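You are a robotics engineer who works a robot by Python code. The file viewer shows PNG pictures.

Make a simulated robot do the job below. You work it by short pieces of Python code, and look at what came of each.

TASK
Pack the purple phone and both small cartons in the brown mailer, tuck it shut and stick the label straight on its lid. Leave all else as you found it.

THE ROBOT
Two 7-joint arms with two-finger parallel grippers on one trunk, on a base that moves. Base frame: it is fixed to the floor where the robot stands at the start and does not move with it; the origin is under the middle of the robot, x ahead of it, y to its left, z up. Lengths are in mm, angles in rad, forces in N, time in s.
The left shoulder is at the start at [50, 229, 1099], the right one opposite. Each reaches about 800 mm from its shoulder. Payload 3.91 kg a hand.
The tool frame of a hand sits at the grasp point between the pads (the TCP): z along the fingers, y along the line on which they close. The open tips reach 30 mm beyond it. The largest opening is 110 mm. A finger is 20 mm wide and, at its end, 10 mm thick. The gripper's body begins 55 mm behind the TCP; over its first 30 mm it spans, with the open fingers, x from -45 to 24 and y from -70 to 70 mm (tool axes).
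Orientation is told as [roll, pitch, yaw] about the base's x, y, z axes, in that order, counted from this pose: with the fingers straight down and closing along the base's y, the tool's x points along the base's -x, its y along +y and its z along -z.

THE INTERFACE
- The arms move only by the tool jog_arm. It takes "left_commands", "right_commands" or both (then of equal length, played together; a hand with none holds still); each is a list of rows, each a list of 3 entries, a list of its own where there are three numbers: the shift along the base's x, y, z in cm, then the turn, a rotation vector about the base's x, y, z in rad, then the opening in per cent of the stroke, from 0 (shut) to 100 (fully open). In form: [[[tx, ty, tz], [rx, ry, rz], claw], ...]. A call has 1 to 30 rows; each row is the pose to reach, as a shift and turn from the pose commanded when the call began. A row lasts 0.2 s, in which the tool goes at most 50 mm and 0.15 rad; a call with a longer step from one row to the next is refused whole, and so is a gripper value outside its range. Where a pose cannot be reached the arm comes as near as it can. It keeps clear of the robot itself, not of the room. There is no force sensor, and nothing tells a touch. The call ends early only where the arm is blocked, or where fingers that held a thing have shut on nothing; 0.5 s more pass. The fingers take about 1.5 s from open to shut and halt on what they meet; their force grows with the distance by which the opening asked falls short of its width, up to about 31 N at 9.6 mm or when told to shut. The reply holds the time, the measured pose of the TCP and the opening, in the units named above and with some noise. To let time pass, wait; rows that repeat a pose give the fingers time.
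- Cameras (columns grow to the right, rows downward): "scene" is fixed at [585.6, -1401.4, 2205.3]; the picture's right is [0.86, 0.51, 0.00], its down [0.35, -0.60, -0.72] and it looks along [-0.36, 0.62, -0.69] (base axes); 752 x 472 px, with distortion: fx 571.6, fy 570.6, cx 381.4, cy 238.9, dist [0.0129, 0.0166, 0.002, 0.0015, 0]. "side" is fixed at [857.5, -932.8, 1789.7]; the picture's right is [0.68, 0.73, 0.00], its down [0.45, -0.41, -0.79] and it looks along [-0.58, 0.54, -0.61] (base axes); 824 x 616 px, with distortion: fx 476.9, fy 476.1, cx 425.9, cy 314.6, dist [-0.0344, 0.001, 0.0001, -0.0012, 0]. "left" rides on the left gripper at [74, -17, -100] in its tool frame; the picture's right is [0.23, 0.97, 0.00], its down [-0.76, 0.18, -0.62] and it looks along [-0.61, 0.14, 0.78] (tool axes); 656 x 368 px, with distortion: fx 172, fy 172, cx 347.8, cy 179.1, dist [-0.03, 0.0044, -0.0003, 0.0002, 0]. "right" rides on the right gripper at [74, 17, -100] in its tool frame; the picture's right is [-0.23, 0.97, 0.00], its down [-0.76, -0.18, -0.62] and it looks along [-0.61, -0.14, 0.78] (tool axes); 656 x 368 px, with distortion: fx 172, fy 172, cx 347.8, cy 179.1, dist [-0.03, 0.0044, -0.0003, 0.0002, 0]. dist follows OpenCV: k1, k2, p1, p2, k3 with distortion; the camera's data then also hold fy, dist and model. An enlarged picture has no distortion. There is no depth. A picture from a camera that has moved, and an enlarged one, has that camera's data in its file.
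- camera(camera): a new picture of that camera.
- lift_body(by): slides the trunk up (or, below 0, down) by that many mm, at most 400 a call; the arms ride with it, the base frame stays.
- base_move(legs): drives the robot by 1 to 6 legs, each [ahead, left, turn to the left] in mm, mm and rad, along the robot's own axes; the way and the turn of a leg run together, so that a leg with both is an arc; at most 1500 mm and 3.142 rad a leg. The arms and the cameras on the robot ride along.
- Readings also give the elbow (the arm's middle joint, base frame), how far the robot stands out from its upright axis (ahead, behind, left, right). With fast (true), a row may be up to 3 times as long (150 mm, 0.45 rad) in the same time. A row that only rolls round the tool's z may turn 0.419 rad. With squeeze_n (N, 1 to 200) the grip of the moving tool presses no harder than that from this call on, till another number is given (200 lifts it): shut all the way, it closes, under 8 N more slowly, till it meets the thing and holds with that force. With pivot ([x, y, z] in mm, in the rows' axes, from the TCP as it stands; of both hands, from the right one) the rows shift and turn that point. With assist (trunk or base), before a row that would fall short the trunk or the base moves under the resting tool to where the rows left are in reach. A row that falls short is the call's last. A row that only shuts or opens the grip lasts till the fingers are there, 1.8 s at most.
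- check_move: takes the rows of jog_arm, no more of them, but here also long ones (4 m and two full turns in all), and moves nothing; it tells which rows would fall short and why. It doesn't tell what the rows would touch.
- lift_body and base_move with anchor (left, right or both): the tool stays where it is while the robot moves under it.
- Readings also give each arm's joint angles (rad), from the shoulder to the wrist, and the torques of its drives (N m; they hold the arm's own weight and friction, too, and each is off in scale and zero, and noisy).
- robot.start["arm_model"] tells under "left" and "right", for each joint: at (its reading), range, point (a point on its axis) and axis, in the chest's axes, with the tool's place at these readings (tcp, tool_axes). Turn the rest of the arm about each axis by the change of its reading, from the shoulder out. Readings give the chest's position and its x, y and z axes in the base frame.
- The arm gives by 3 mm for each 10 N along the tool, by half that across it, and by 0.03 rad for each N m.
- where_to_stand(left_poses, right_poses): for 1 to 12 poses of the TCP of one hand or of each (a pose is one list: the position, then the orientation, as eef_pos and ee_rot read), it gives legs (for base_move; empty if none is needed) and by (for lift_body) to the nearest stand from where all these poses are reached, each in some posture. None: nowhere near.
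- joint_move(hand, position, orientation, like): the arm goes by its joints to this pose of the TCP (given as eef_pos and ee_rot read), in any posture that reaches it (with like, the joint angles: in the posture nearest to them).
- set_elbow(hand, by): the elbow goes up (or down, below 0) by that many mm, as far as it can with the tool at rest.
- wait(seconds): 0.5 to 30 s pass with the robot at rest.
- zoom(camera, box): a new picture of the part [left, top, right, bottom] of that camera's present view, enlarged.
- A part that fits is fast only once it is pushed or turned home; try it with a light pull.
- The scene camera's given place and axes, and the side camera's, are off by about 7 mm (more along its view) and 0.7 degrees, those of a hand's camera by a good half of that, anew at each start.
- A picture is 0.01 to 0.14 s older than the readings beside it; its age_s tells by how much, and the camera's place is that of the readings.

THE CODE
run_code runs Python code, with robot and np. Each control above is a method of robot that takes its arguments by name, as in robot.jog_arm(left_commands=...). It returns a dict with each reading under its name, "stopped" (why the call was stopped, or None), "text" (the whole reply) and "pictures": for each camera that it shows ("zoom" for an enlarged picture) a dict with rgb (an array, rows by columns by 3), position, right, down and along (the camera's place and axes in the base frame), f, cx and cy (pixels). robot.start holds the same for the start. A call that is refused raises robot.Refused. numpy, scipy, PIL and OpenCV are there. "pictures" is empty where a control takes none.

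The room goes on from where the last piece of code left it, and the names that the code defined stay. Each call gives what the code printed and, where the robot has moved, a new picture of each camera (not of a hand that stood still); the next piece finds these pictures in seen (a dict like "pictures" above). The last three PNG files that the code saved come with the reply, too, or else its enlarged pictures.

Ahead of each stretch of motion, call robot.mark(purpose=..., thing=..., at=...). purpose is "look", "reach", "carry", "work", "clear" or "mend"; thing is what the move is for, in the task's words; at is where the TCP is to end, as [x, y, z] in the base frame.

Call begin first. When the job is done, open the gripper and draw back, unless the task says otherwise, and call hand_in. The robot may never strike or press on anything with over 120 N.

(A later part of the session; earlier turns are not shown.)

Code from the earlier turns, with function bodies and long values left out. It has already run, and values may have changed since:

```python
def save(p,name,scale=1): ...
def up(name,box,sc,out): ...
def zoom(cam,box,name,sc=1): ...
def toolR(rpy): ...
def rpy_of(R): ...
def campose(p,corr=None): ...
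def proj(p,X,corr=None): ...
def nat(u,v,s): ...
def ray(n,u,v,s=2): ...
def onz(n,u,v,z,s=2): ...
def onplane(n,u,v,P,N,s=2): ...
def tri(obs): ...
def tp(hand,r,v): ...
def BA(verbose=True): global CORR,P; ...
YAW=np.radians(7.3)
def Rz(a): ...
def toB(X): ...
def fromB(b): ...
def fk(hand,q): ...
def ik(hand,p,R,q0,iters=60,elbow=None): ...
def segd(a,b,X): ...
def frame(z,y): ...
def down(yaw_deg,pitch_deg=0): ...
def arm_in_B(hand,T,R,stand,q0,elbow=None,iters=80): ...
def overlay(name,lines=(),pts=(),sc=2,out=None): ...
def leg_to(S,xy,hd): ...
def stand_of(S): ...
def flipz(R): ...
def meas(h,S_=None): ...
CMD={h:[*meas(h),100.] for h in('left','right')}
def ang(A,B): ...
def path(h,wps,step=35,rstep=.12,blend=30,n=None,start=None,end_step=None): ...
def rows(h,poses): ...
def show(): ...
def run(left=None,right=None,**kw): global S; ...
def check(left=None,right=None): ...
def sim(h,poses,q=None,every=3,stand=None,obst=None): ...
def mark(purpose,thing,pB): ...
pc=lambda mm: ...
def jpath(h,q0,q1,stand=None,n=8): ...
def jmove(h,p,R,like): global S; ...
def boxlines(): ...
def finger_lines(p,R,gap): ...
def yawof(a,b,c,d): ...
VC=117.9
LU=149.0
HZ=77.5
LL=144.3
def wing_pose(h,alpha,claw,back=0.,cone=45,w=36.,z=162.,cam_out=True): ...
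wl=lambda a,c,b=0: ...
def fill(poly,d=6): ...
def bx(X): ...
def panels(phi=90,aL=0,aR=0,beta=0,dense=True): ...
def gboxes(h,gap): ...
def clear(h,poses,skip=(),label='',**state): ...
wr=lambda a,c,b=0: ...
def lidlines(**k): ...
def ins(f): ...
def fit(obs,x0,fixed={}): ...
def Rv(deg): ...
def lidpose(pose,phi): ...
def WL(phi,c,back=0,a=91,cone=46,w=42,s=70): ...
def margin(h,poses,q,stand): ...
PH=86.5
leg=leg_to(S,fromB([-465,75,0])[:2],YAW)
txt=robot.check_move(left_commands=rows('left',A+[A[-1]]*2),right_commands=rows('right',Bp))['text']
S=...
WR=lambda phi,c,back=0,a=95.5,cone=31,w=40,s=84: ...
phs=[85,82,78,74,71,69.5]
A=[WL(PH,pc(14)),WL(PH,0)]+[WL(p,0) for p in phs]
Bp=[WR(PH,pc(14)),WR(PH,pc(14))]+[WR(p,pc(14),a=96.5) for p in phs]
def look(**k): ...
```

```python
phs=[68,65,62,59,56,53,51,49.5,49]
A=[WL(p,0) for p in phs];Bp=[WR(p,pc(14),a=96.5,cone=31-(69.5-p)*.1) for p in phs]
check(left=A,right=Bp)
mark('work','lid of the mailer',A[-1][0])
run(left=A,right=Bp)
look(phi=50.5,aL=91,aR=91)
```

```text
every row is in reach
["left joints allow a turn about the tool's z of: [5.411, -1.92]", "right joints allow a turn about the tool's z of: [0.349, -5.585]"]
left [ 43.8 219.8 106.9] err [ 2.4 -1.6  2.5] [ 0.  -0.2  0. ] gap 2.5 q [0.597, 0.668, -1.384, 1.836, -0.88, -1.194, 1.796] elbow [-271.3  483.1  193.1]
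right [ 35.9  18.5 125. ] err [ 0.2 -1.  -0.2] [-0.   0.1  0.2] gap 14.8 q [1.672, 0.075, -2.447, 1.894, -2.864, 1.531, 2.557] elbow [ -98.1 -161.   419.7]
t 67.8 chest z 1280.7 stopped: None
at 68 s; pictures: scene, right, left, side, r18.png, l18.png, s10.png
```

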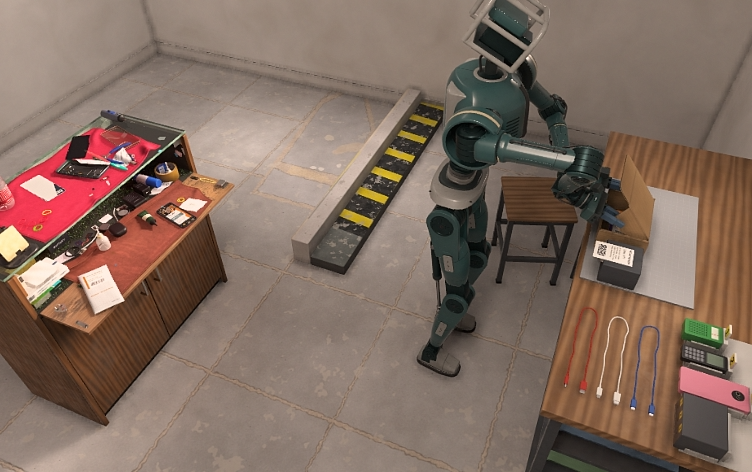

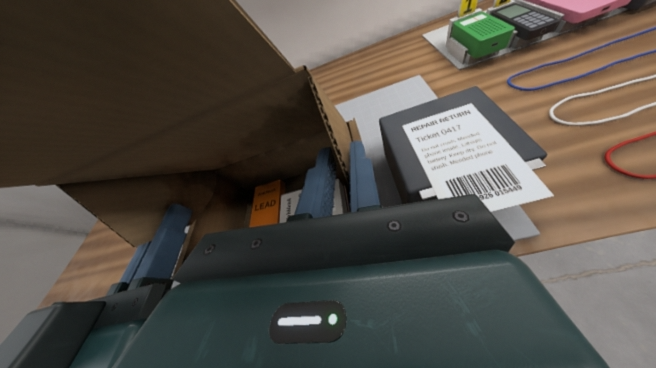

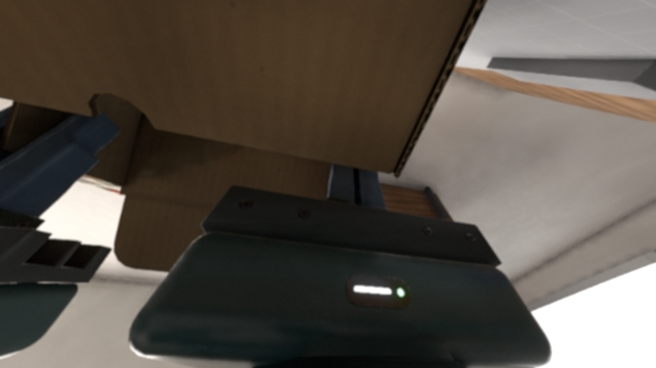

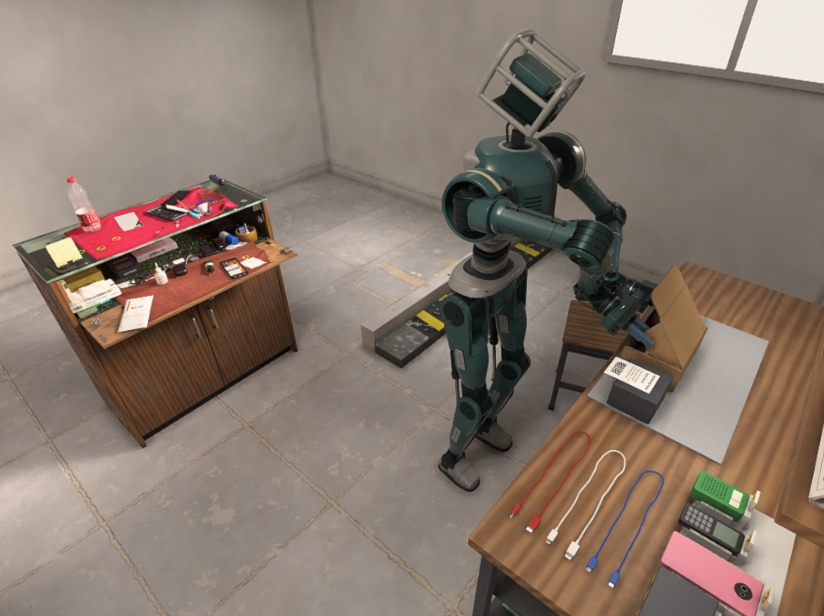

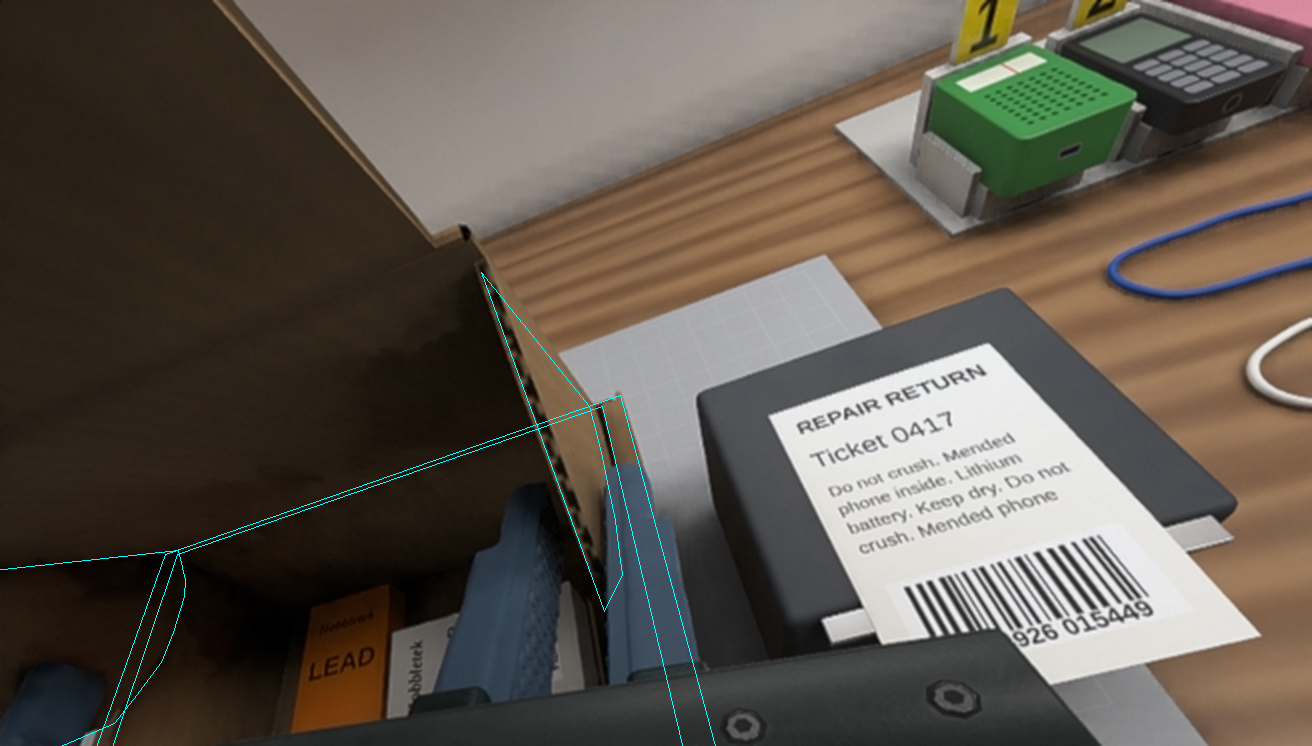

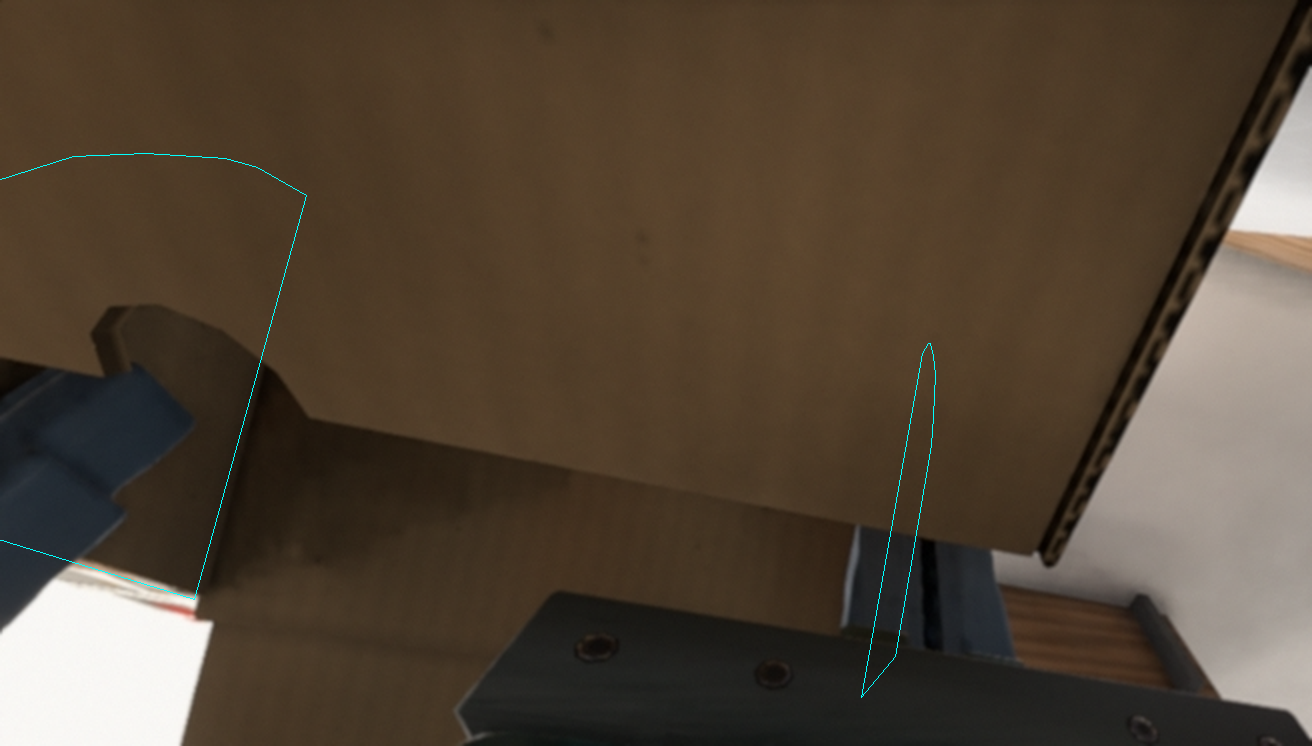

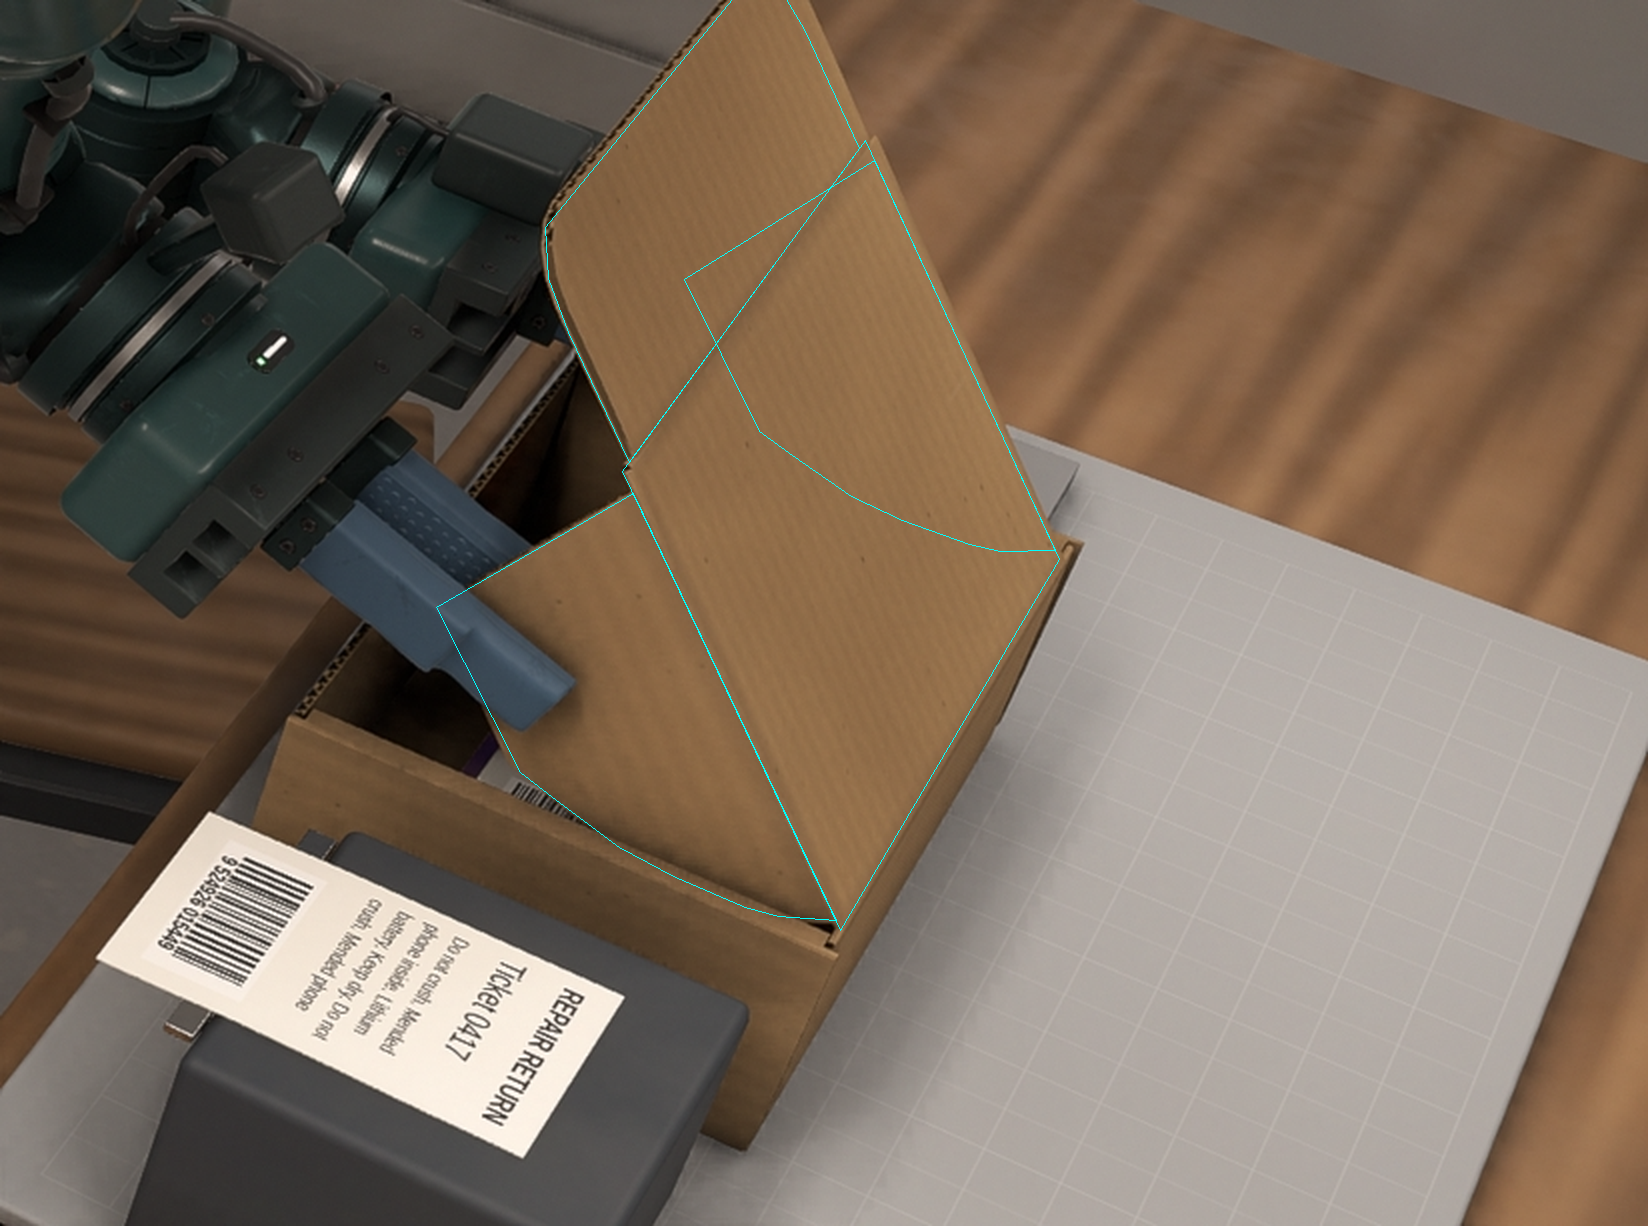

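```python
PH=50.7
def flap_push(beta,gap,phi=PH,d=43.,lift=0.,v=VC-1):
    f=np.radians(phi);th=np.radians(phi-beta);C=np.array([LU-LL*np.cos(f),HZ+LL*np.sin(f)])
    dd,off=(d+8.5,8.5) if th>0 else (d,0)
    Q=C+dd*np.array([-np.cos(th),np.sin(th)])+(2+lift)*np.array([np.sin(th),np.cos(th)])
    return (np.array([Q[0]+off+gap/2,v,Q[1]+30]),down(-90),pc(gap))
p0,R0r,_=CMD['right']
st0=(p0,R0r,pc(26))
Bp=[st0]+path('right',[(p0-52*R0r[:,2]+[0,-4,6],R0r,pc(26)),([-35,-5,245],down(-160,38),pc(45)),([30,90,305],down(-102,6),pc(70)),flap_push(0,70,lift=12)],start=st0,step=36,rstep=.13,blend=35)
B2=[flap_push(b,70) for b in range(0,111,10)]
clear('right',Bp[3:],phi=PH,aL=91,aR=87);print(len(Bp),Bp[-1][0]);sim('right',Bp+B2);check(right=Bp+B2)
for b in(0,30,60,80,95,110): clear('right',[flap_push(b,70)],label=b,phi=PH,aL=91,aR=87,beta=b)
```

```text
right {'wingR': (27.4, 'tip+', 0), 'flap': (10.1, 'tip+', 9)}
21 [ 79.3 116.9 267.9]
0 [ 36.  19. 125.] err 0 clr 275 elbow [-102. -156.  424.] [1.69, 0.05, -2.46, 1.89, -2.84, 1.52, 2.58]
3 [-16.  15. 164.] err 0 clr 313 elbow [-109. -174.  465.] [1.82, 0.11, -2.41, 2.16, -2.77, 1.56, 2.54]
6 [-28.   2. 214.] err 0 clr 325 elbow [-154. -238.  553.] [2.15, 0.32, -2.39, 2.31, -2.53, 1.05, 2.19]
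9 [-27.   7. 253.] err 0 clr 306 elbow [-208. -231.  624.] [2.45, 0.29, -2.49, 2.2, -1.97, 0.51, 1.59]
12 [ -6.  38. 272.] err 0 clr 271 elbow [-195. -222.  614.] [2.39, 0.27, -2.39, 1.94, -1.19, 0.58, 0.52]
15 [ 16.  69. 292.] err 0 clr 248 elbow [-159. -207.  575.] [2.21, 0.23, -2.17, 1.62, -0.97, 0.97, -0.05]
18 [ 54. 103. 287.] err 0 clr 213 elbow [-130. -139.  532.] [2.03, 0.01, -2.09, 1.16, -0.91, 1.3, -0.51]
21 [ 70. 117. 260.] err 0 clr 181 elbow [-123. -107.  505.] [1.94, -0.09, -2.1, 0.99, -0.94, 1.35, -0.66]
24 [ 54. 117. 239.] err 0 clr 171 elbow [-122. -115.  506.] [1.94, -0.07, -2.12, 1.11, -0.96, 1.27, -0.59]
27 [ 50. 117. 214.] err 0 clr 153 elbow [-119. -115.  496.] [1.91, -0.07, -2.14, 1.13, -0.98, 1.22, -0.57]
30 [ 58. 117. 193.] err 0 clr 132 elbow [-115. -109.  480.] [1.86, -0.09, -2.16, 1.08, -0.99, 1.21, -0.59]
32 [ 69. 117. 183.] err 0 clr 117 elbow [-113. -103.  468.] [1.82, -0.11, -2.17, 1.01, -0.99, 1.21, -0.63]
every row is in reach
0 right {'flap': (1.6, 'tip-', 0)}
30 right {'flap': (1.8, 'tip-', 0)}
60 right {'lid': (18.1, 'tip+', 0), 'flap': (2.2, 'tip-', 0)}
80 right {'lid': (12.2, 'tip+', 0), 'flap': (2.2, 'tip-', 0)}
95 right {'lid': (11.4, 'tip+', 0), 'flap': (2.2, 'tip-', 0)}
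110 right {'lid': (13.4, 'tip+', 0), 'flap': (2.2, 'tip-', 0)}
at 68 s; pictures: scene, side
```

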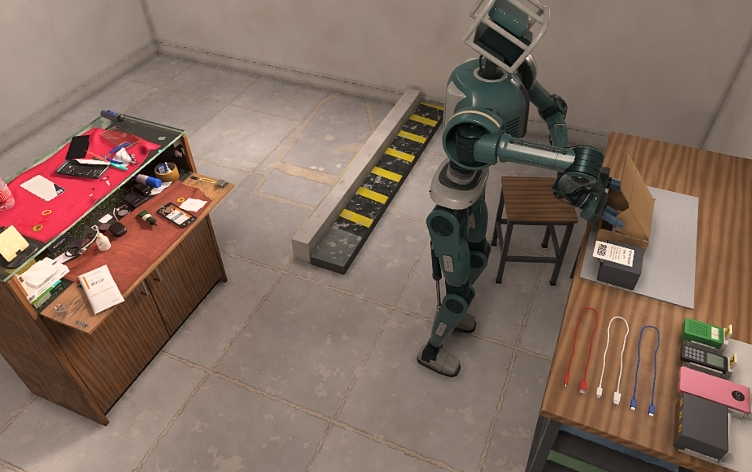

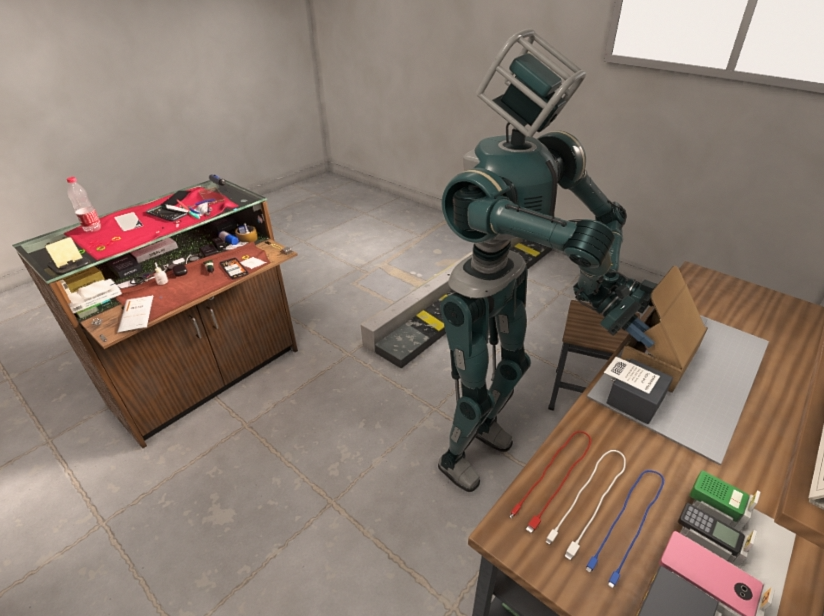

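```python
Bp=[st0]+path('right',[(p0-52*R0r[:,2]+[0,-4,6],R0r,pc(26)),([-40,-14,256],down(-160,36),pc(45)),([32,88,306],down(-102,6),pc(70)),flap_push(0,70,lift=8)],start=st0,step=36,rstep=.13,blend=35)
clear('right',Bp[3:-1],phi=PH,aL=91,aR=87)
mark('reach','tuck flap of the mailer',Bp[-1][0])
run(right=Bp)
def look(**k):
    zoom('right',[120,0,560,250],'r18',2);overlay('r18',lines=[lidlines(**k)[i] for i in(0,3)])
    zoom('scene',[575,150,695,265],'c18',2);overlay('c18',lines=[lidlines(**k)[i] for i in(2,3)]+boxlines()[:1])
    zoom('side',[600,262,740,400],'s10',2);overlay('s10',lines=[lidlines(**k)[i] for i in(2,3)]+boxlines()[:1],sc=2)
look(phi=PH,aL=91,aR=87)
```

```text
right {'wingR': (29.1, 'tip+', 0), 'flap': (7.5, 'tip-', 16)}
["right joints allow a turn about the tool's z of: [3.84, -2.269]"]
left [ 43.6 219.7 106.6] err [ 2.1 -1.6  2.2] [ 0.  -0.3 -0.1] gap 2.5 q [0.597, 0.67, -1.382, 1.84, -0.88, -1.197, 1.792] elbow [-267.   483.7  190.4]
right [ 73.6 115.1 265.3] err [-2.6 -1.8 -0.1] [0.1 0.1 0.1] gap 69.7 q [1.861, -0.056, -1.925, 0.965, -1.121, 1.447, -0.627] elbow [-115.5 -113.9  483.6]
t 72.9 chest z 1278.9 stopped: None
at 73 s; pictures: scene, right, side, r18.png, c18.png, s10.png
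```

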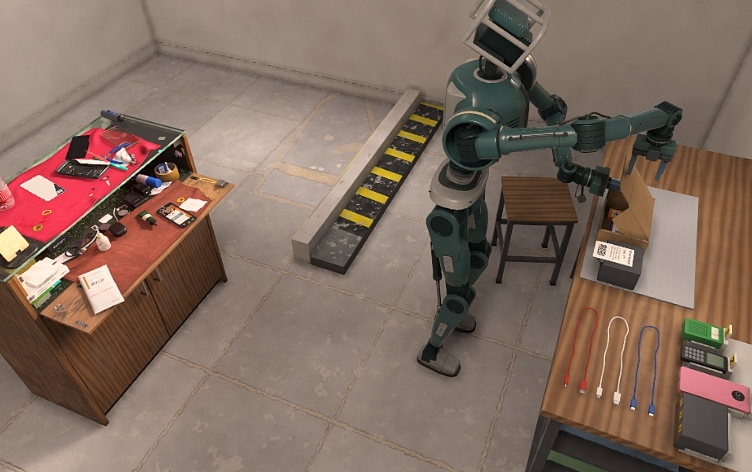

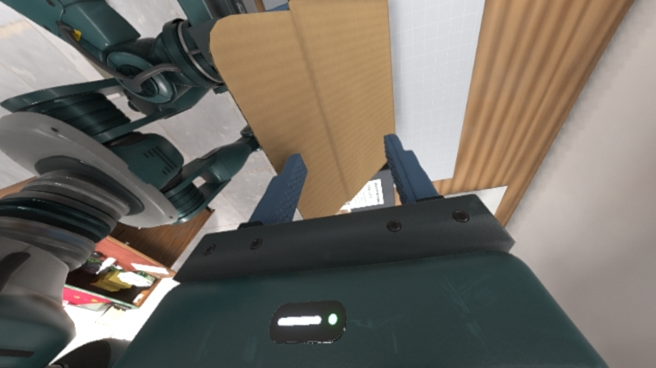

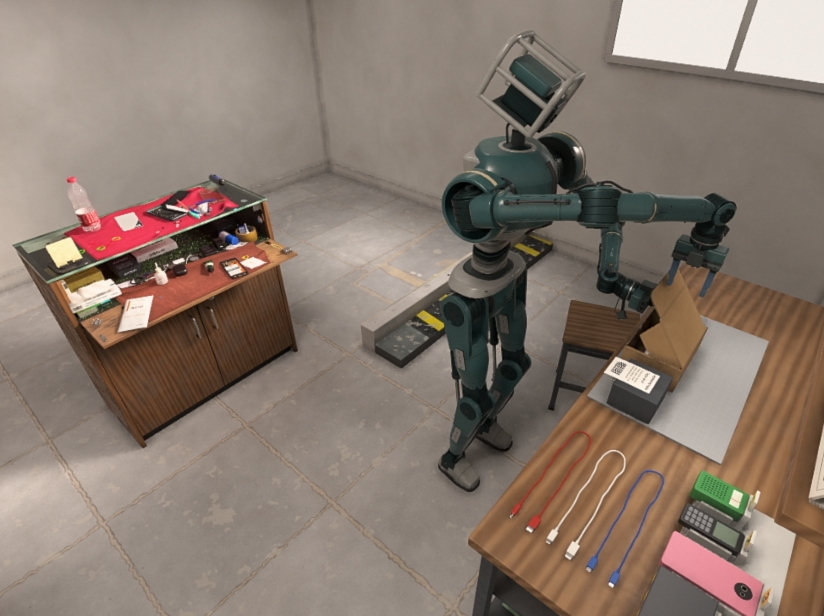

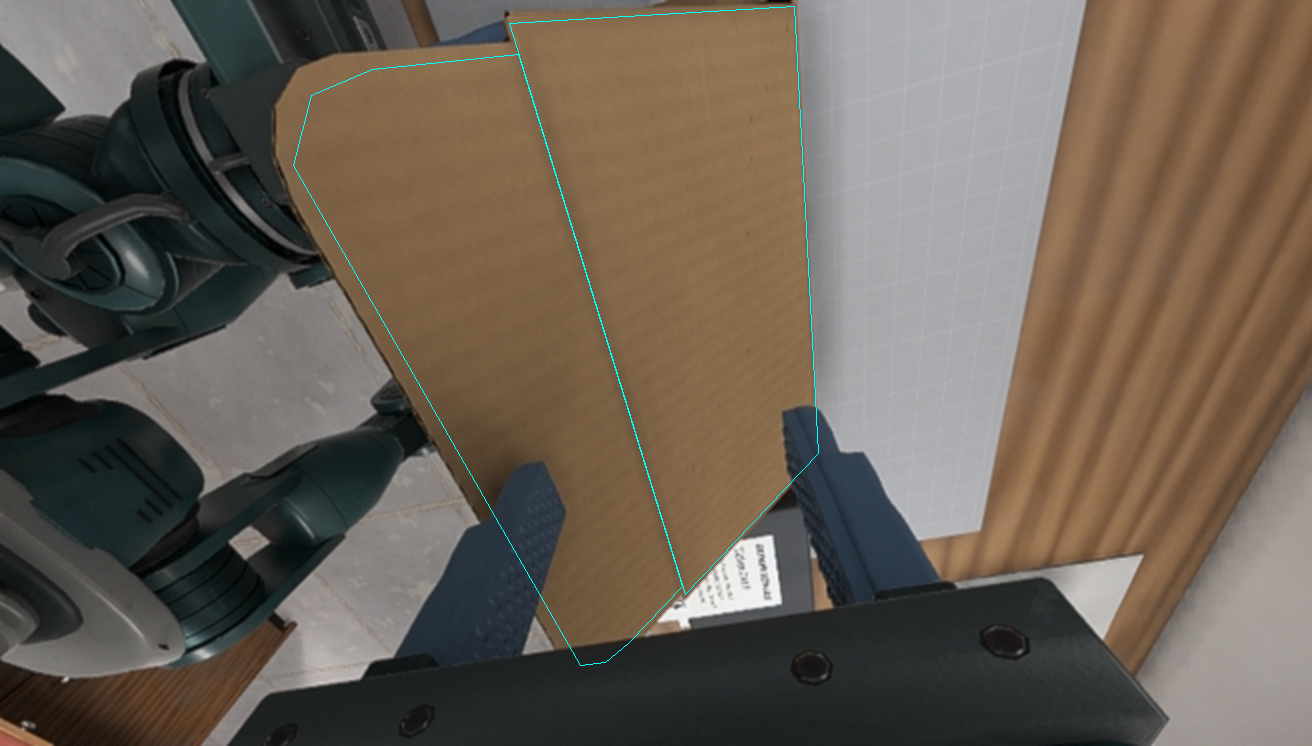

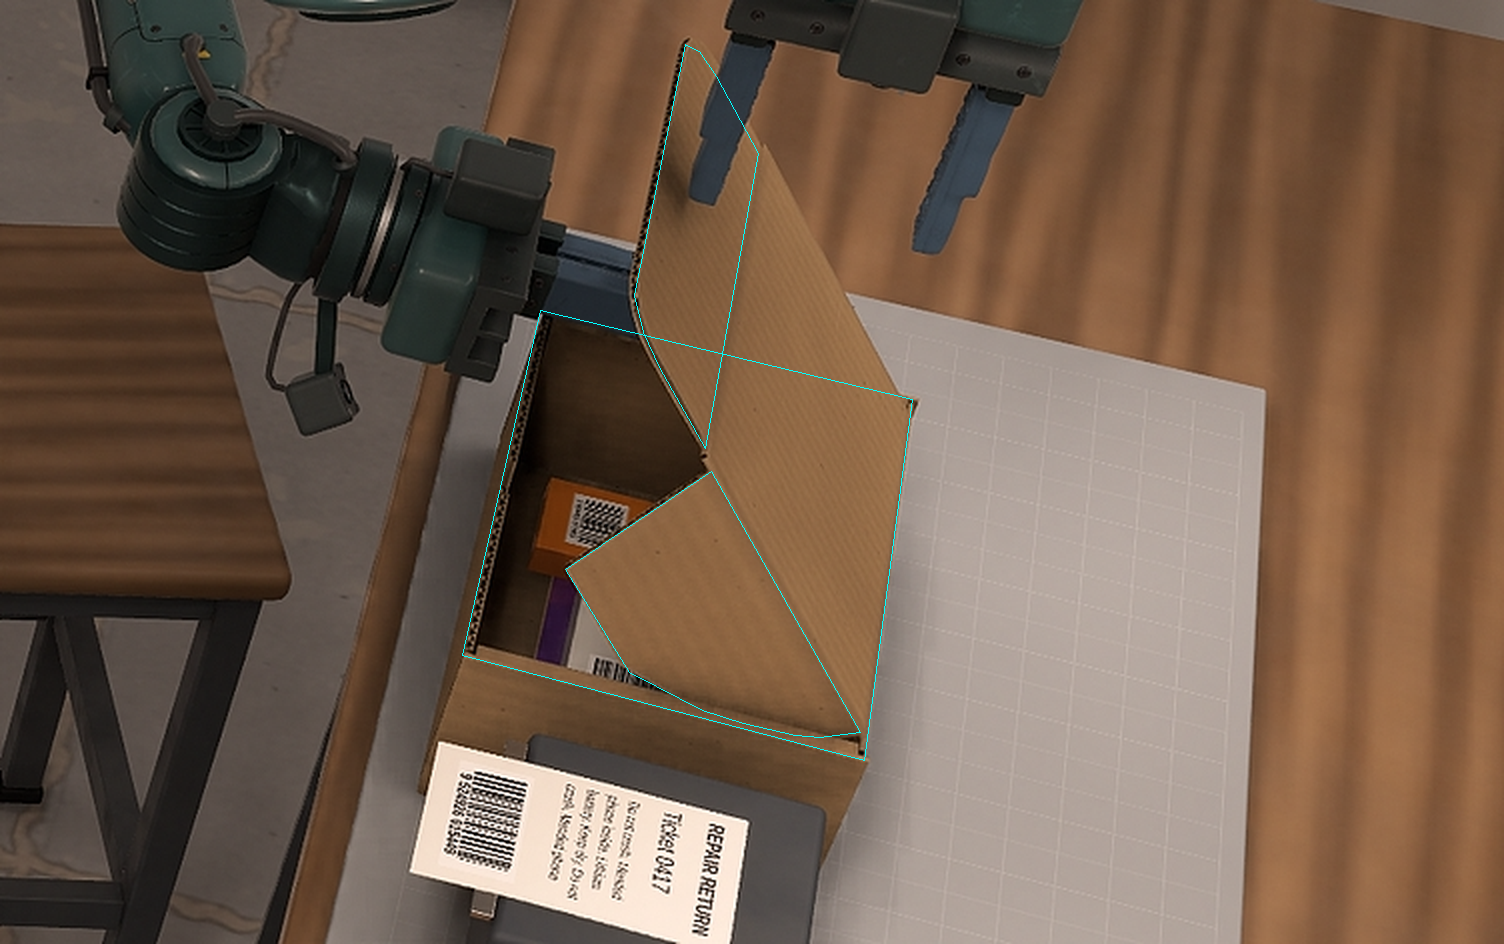

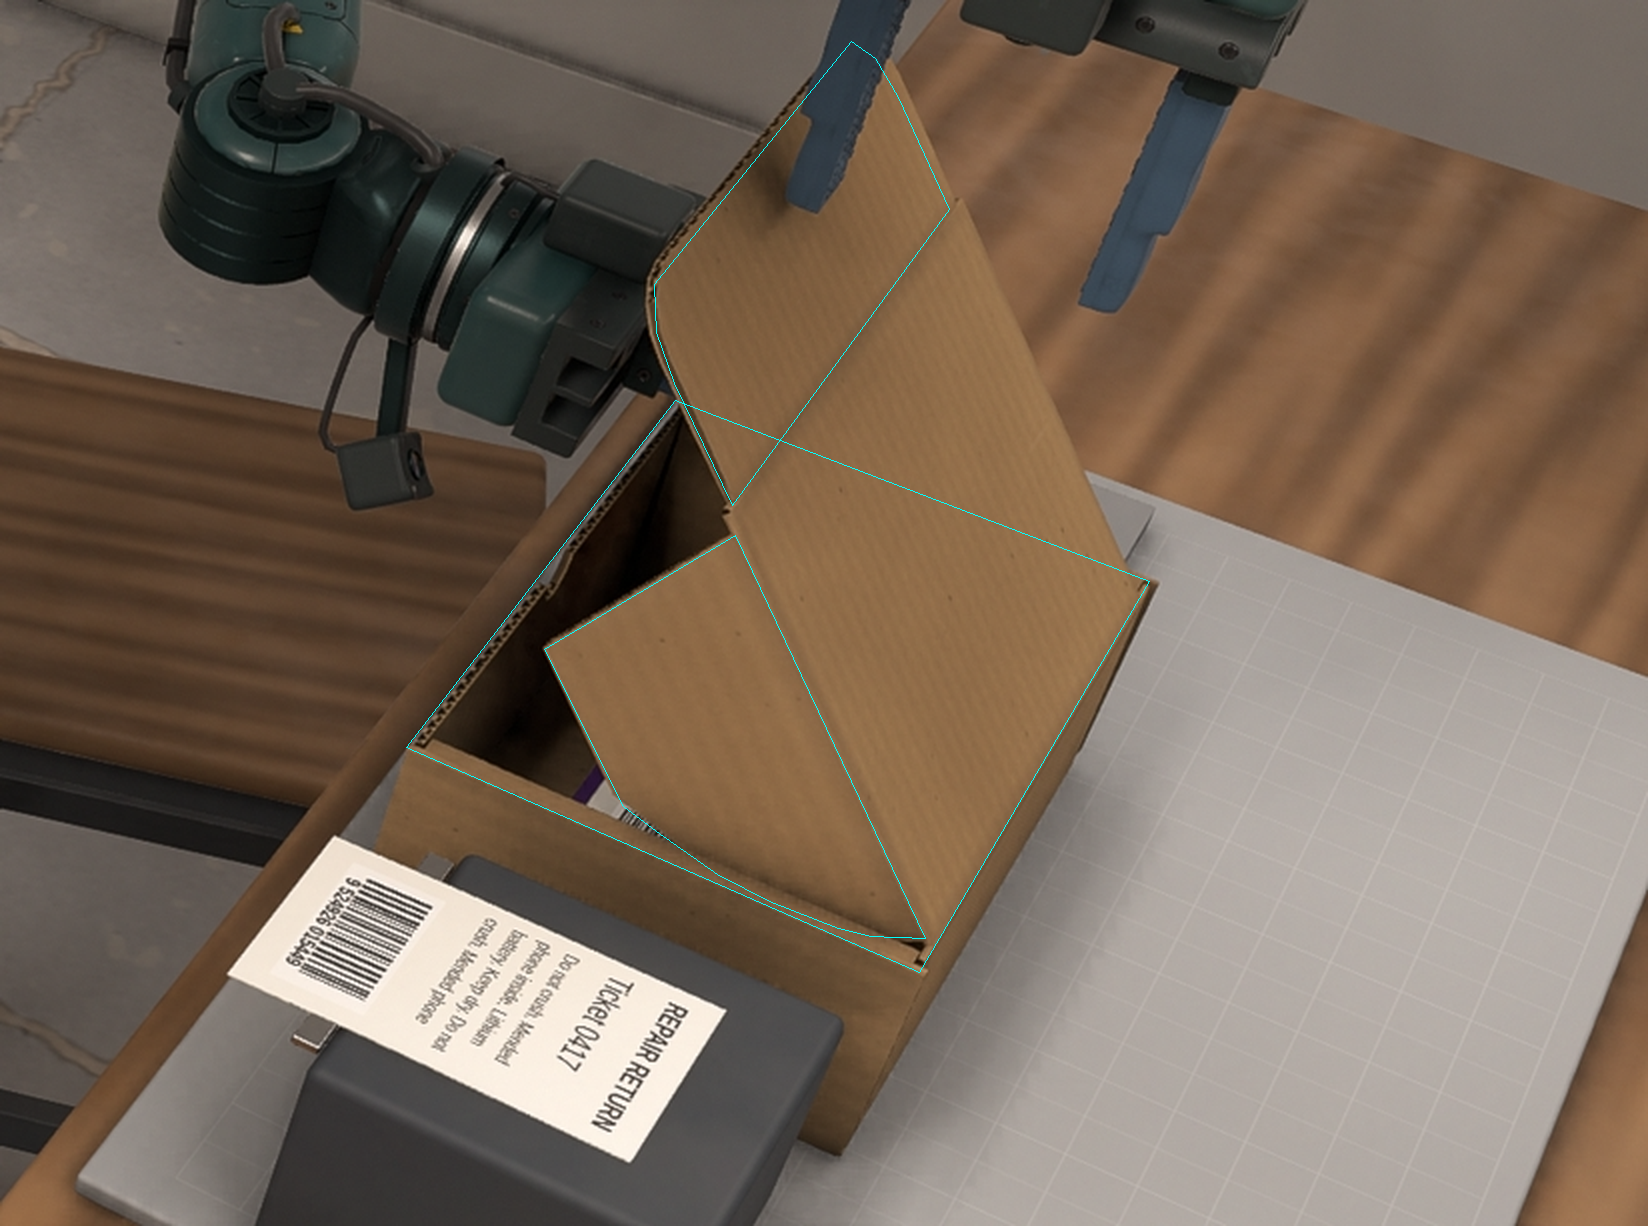

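```python
FLAP=np.array([(-100.5,0),(-100.5,45),(-97,58),(-85,66.5),(85,66.5),(97,58),(100.5,45),(100.5,0)],float);FF=fill(FLAP)
CMD['right'][0]=CMD['right'][0]+np.array([-1.5,-1,0])
Bp=[flap_push(b,70) for b in (0,10,20,30,40,49,55)]
mark('work','tuck flap of the mailer',Bp[-1][0])
run(right=Bp)
look(phi=PH,aL=91,aR=87,beta=55)
```

```text
["right joints allow a turn about the tool's z of: [3.84, -2.443]"]
left [ 42.1 219.2 104.7] err [ 0.7 -2.2  0.3] [0.1 0.  0.2] gap 2.5 q [0.597, 0.67, -1.382, 1.841, -0.871, -1.197, 1.789] elbow [-267.   483.7  190.4]
right [ 49.5 117.3 221.5] err [-0.1  0.4  3.6] [-0.   0.6  0.3] gap 69.9 q [1.834, -0.019, -1.979, 1.129, -1.136, 1.333, -0.529] elbow [-110.6 -129.4  477. ]
t 74.6 chest z 1278.6 stopped: None
at 75 s; pictures: scene, right, side, r18.png, c18.png, s10.png
```

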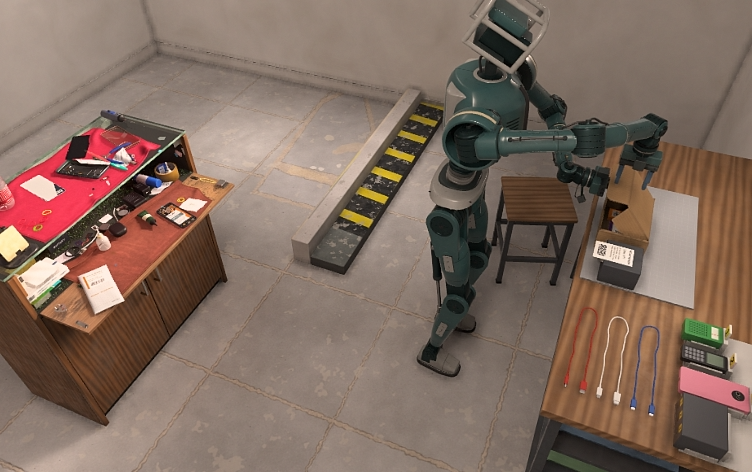

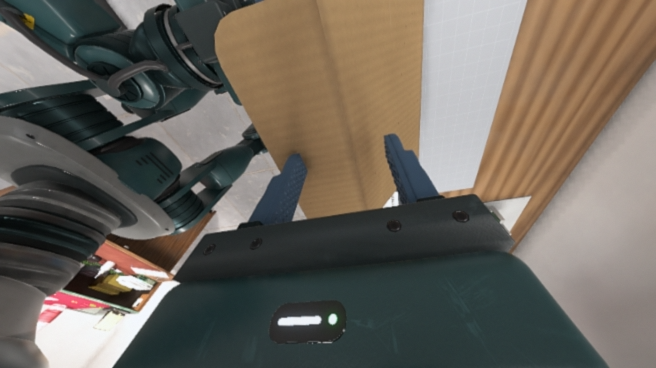

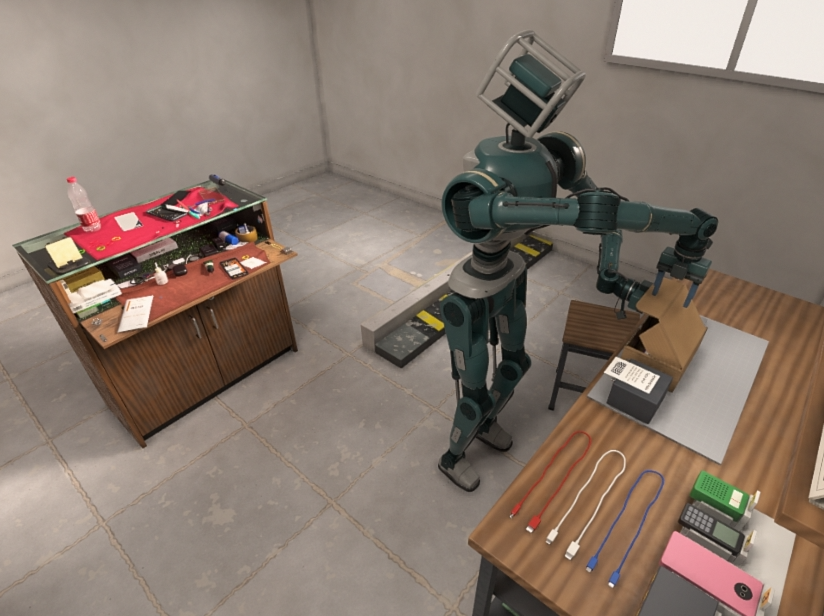

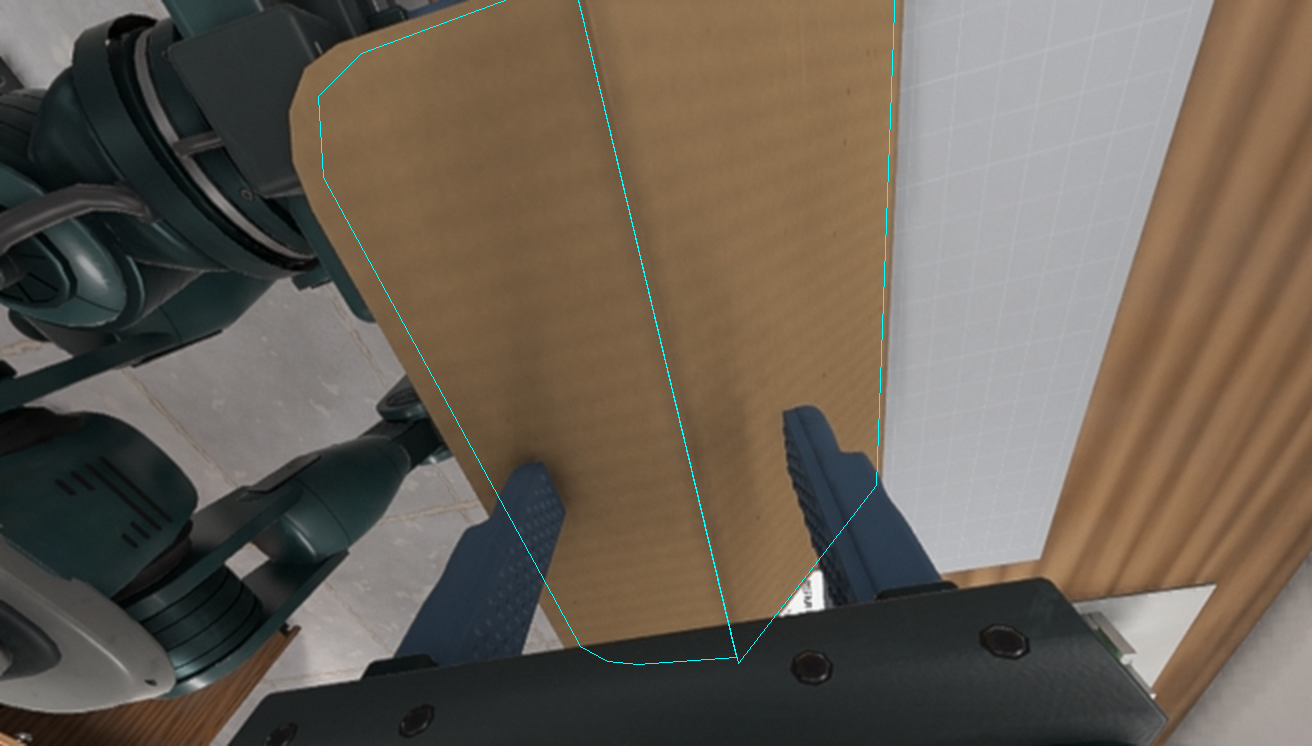

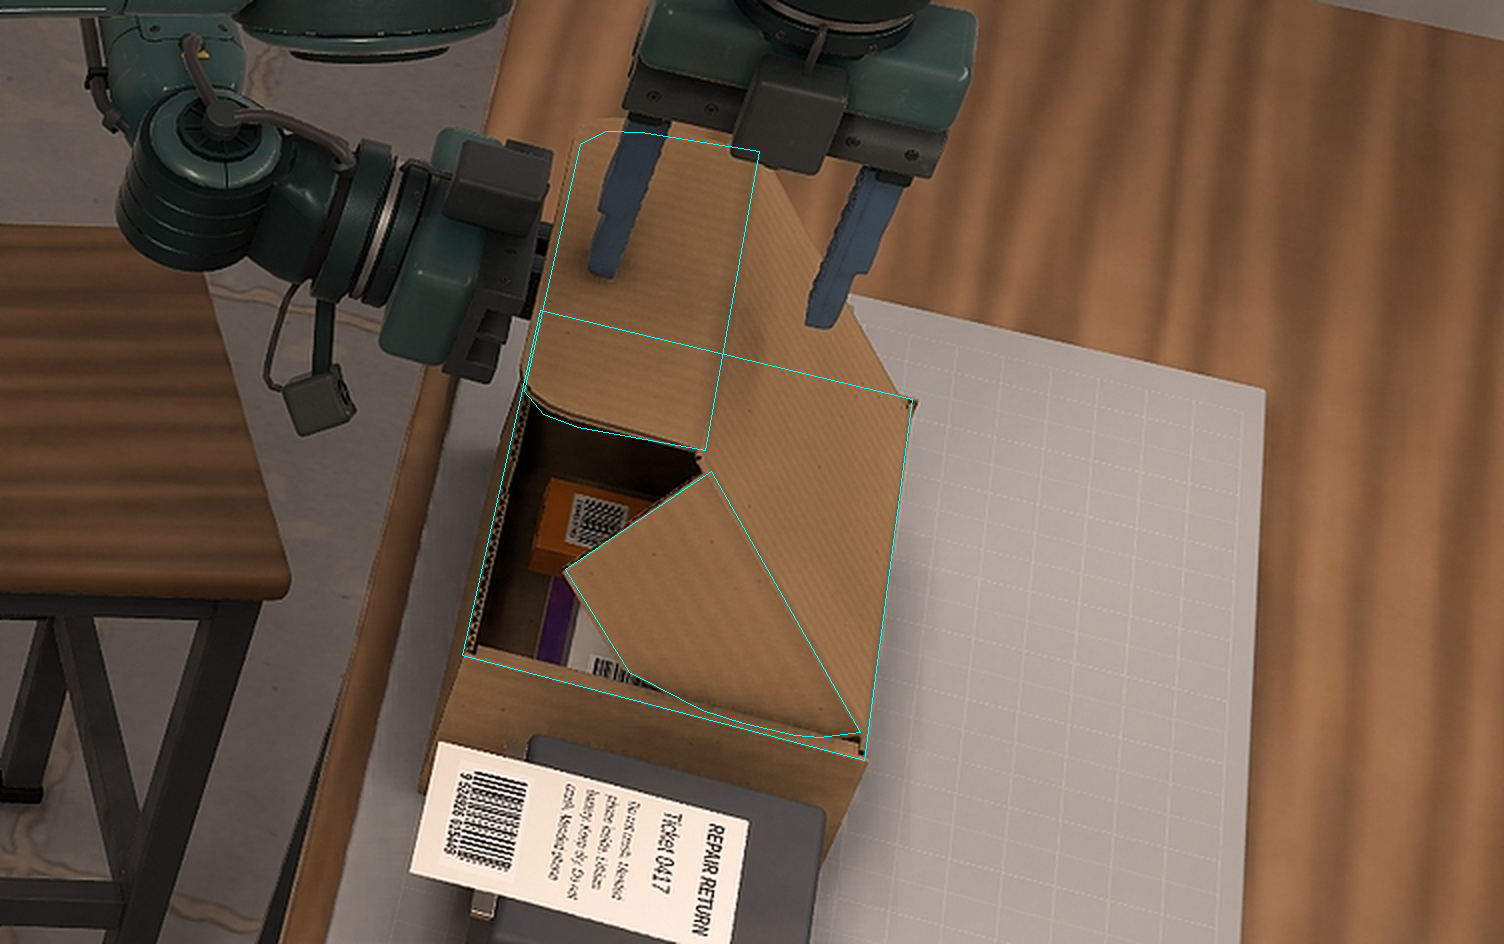

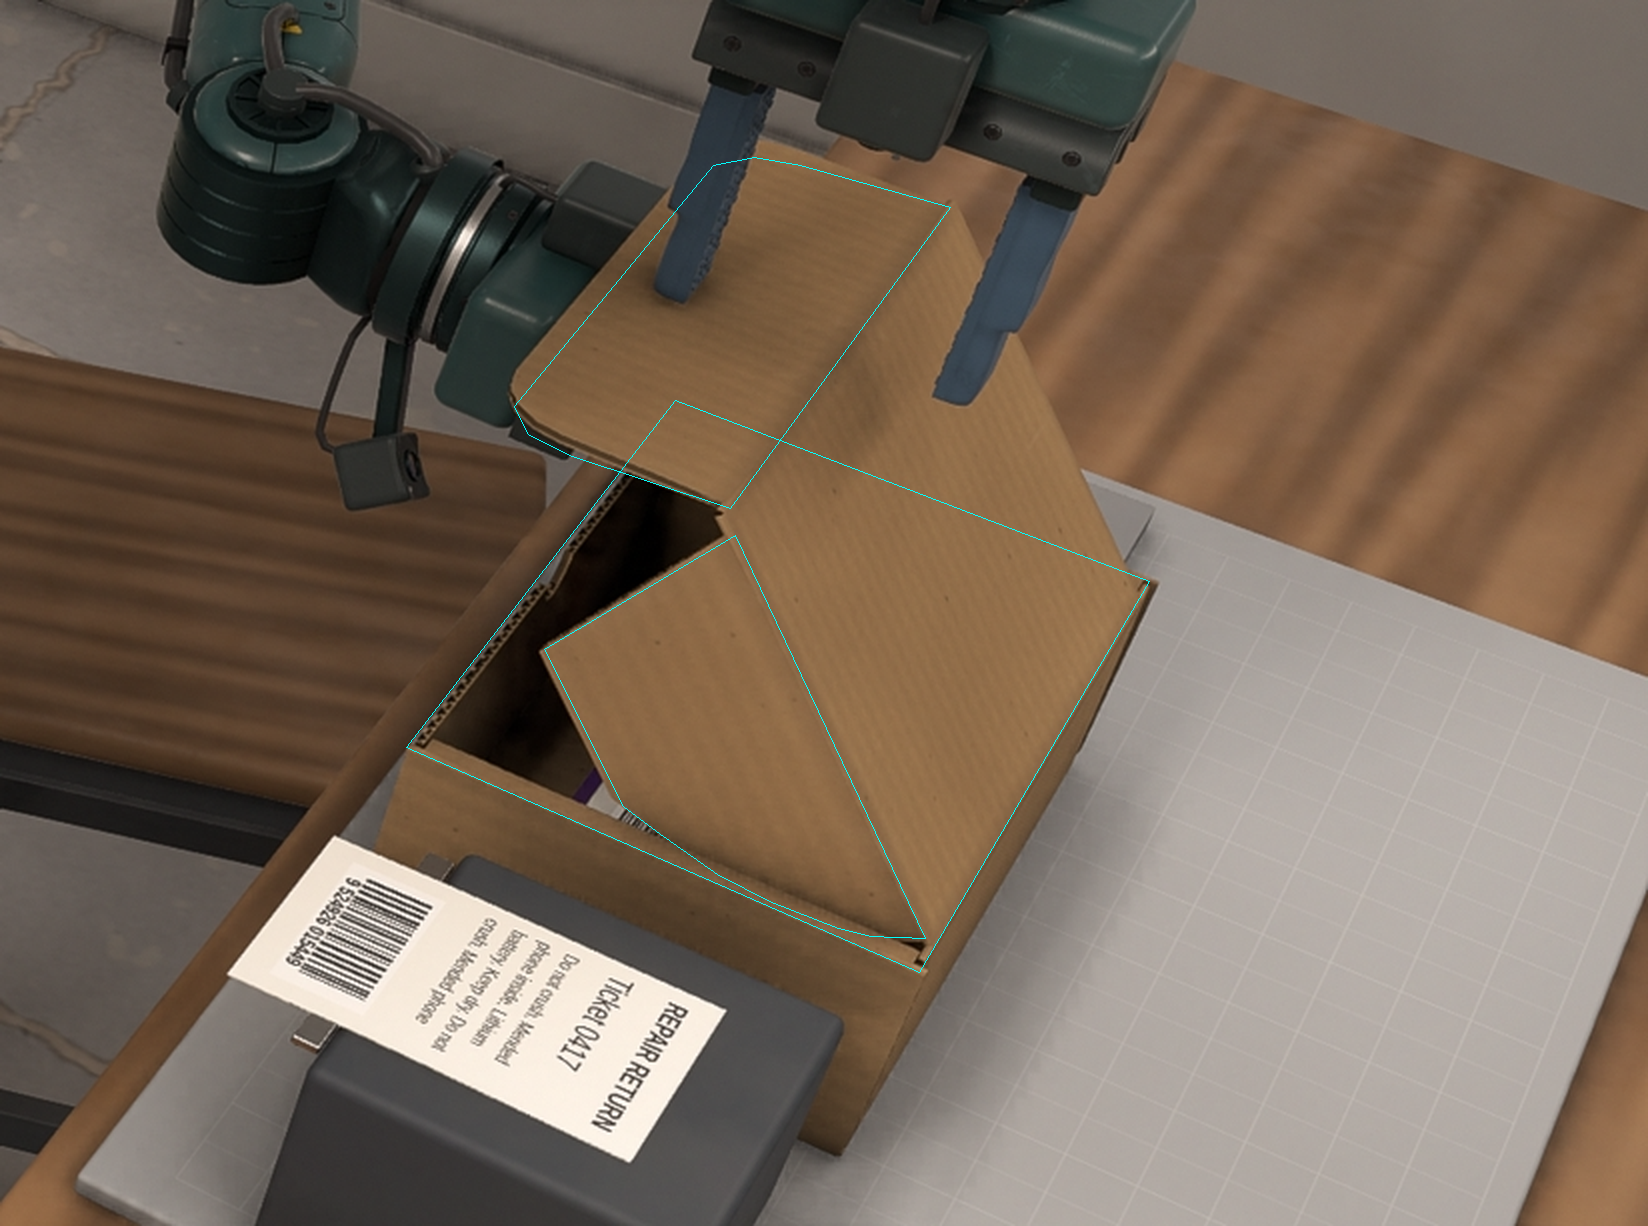

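```python
PH=50.2
Bp=[flap_push(b,70,phi=PH) for b in (62,71,80,89,98,106,111)]
mark('work','tuck flap of the mailer',Bp[-1][0])
run(right=Bp)
look(phi=PH,aL=91,aR=87,beta=108)
```

```text
["right joints allow a turn about the tool's z of: [3.84, -2.443]"]
left [ 42.2 221.2 105.7] err [ 0.7 -0.2  1.3] [ 0.   0.4 -0.1] gap 2.5 q [0.599, 0.672, -1.381, 1.845, -0.862, -1.196, 1.784] elbow [-269.9  479.8  193.1]
right [ 68.3 118.9 182.1] err [-0.6  2.   0.3] [-0.   0.6  0.3] gap 70.2 q [1.74, -0.068, -2.007, 1.0, -1.169, 1.306, -0.597] elbow [-107.6 -116.4  444.4]
t 76.5 chest z 1278.6 stopped: None
at 76 s; pictures: scene, right, side, r18.png, c18.png, s10.png
```

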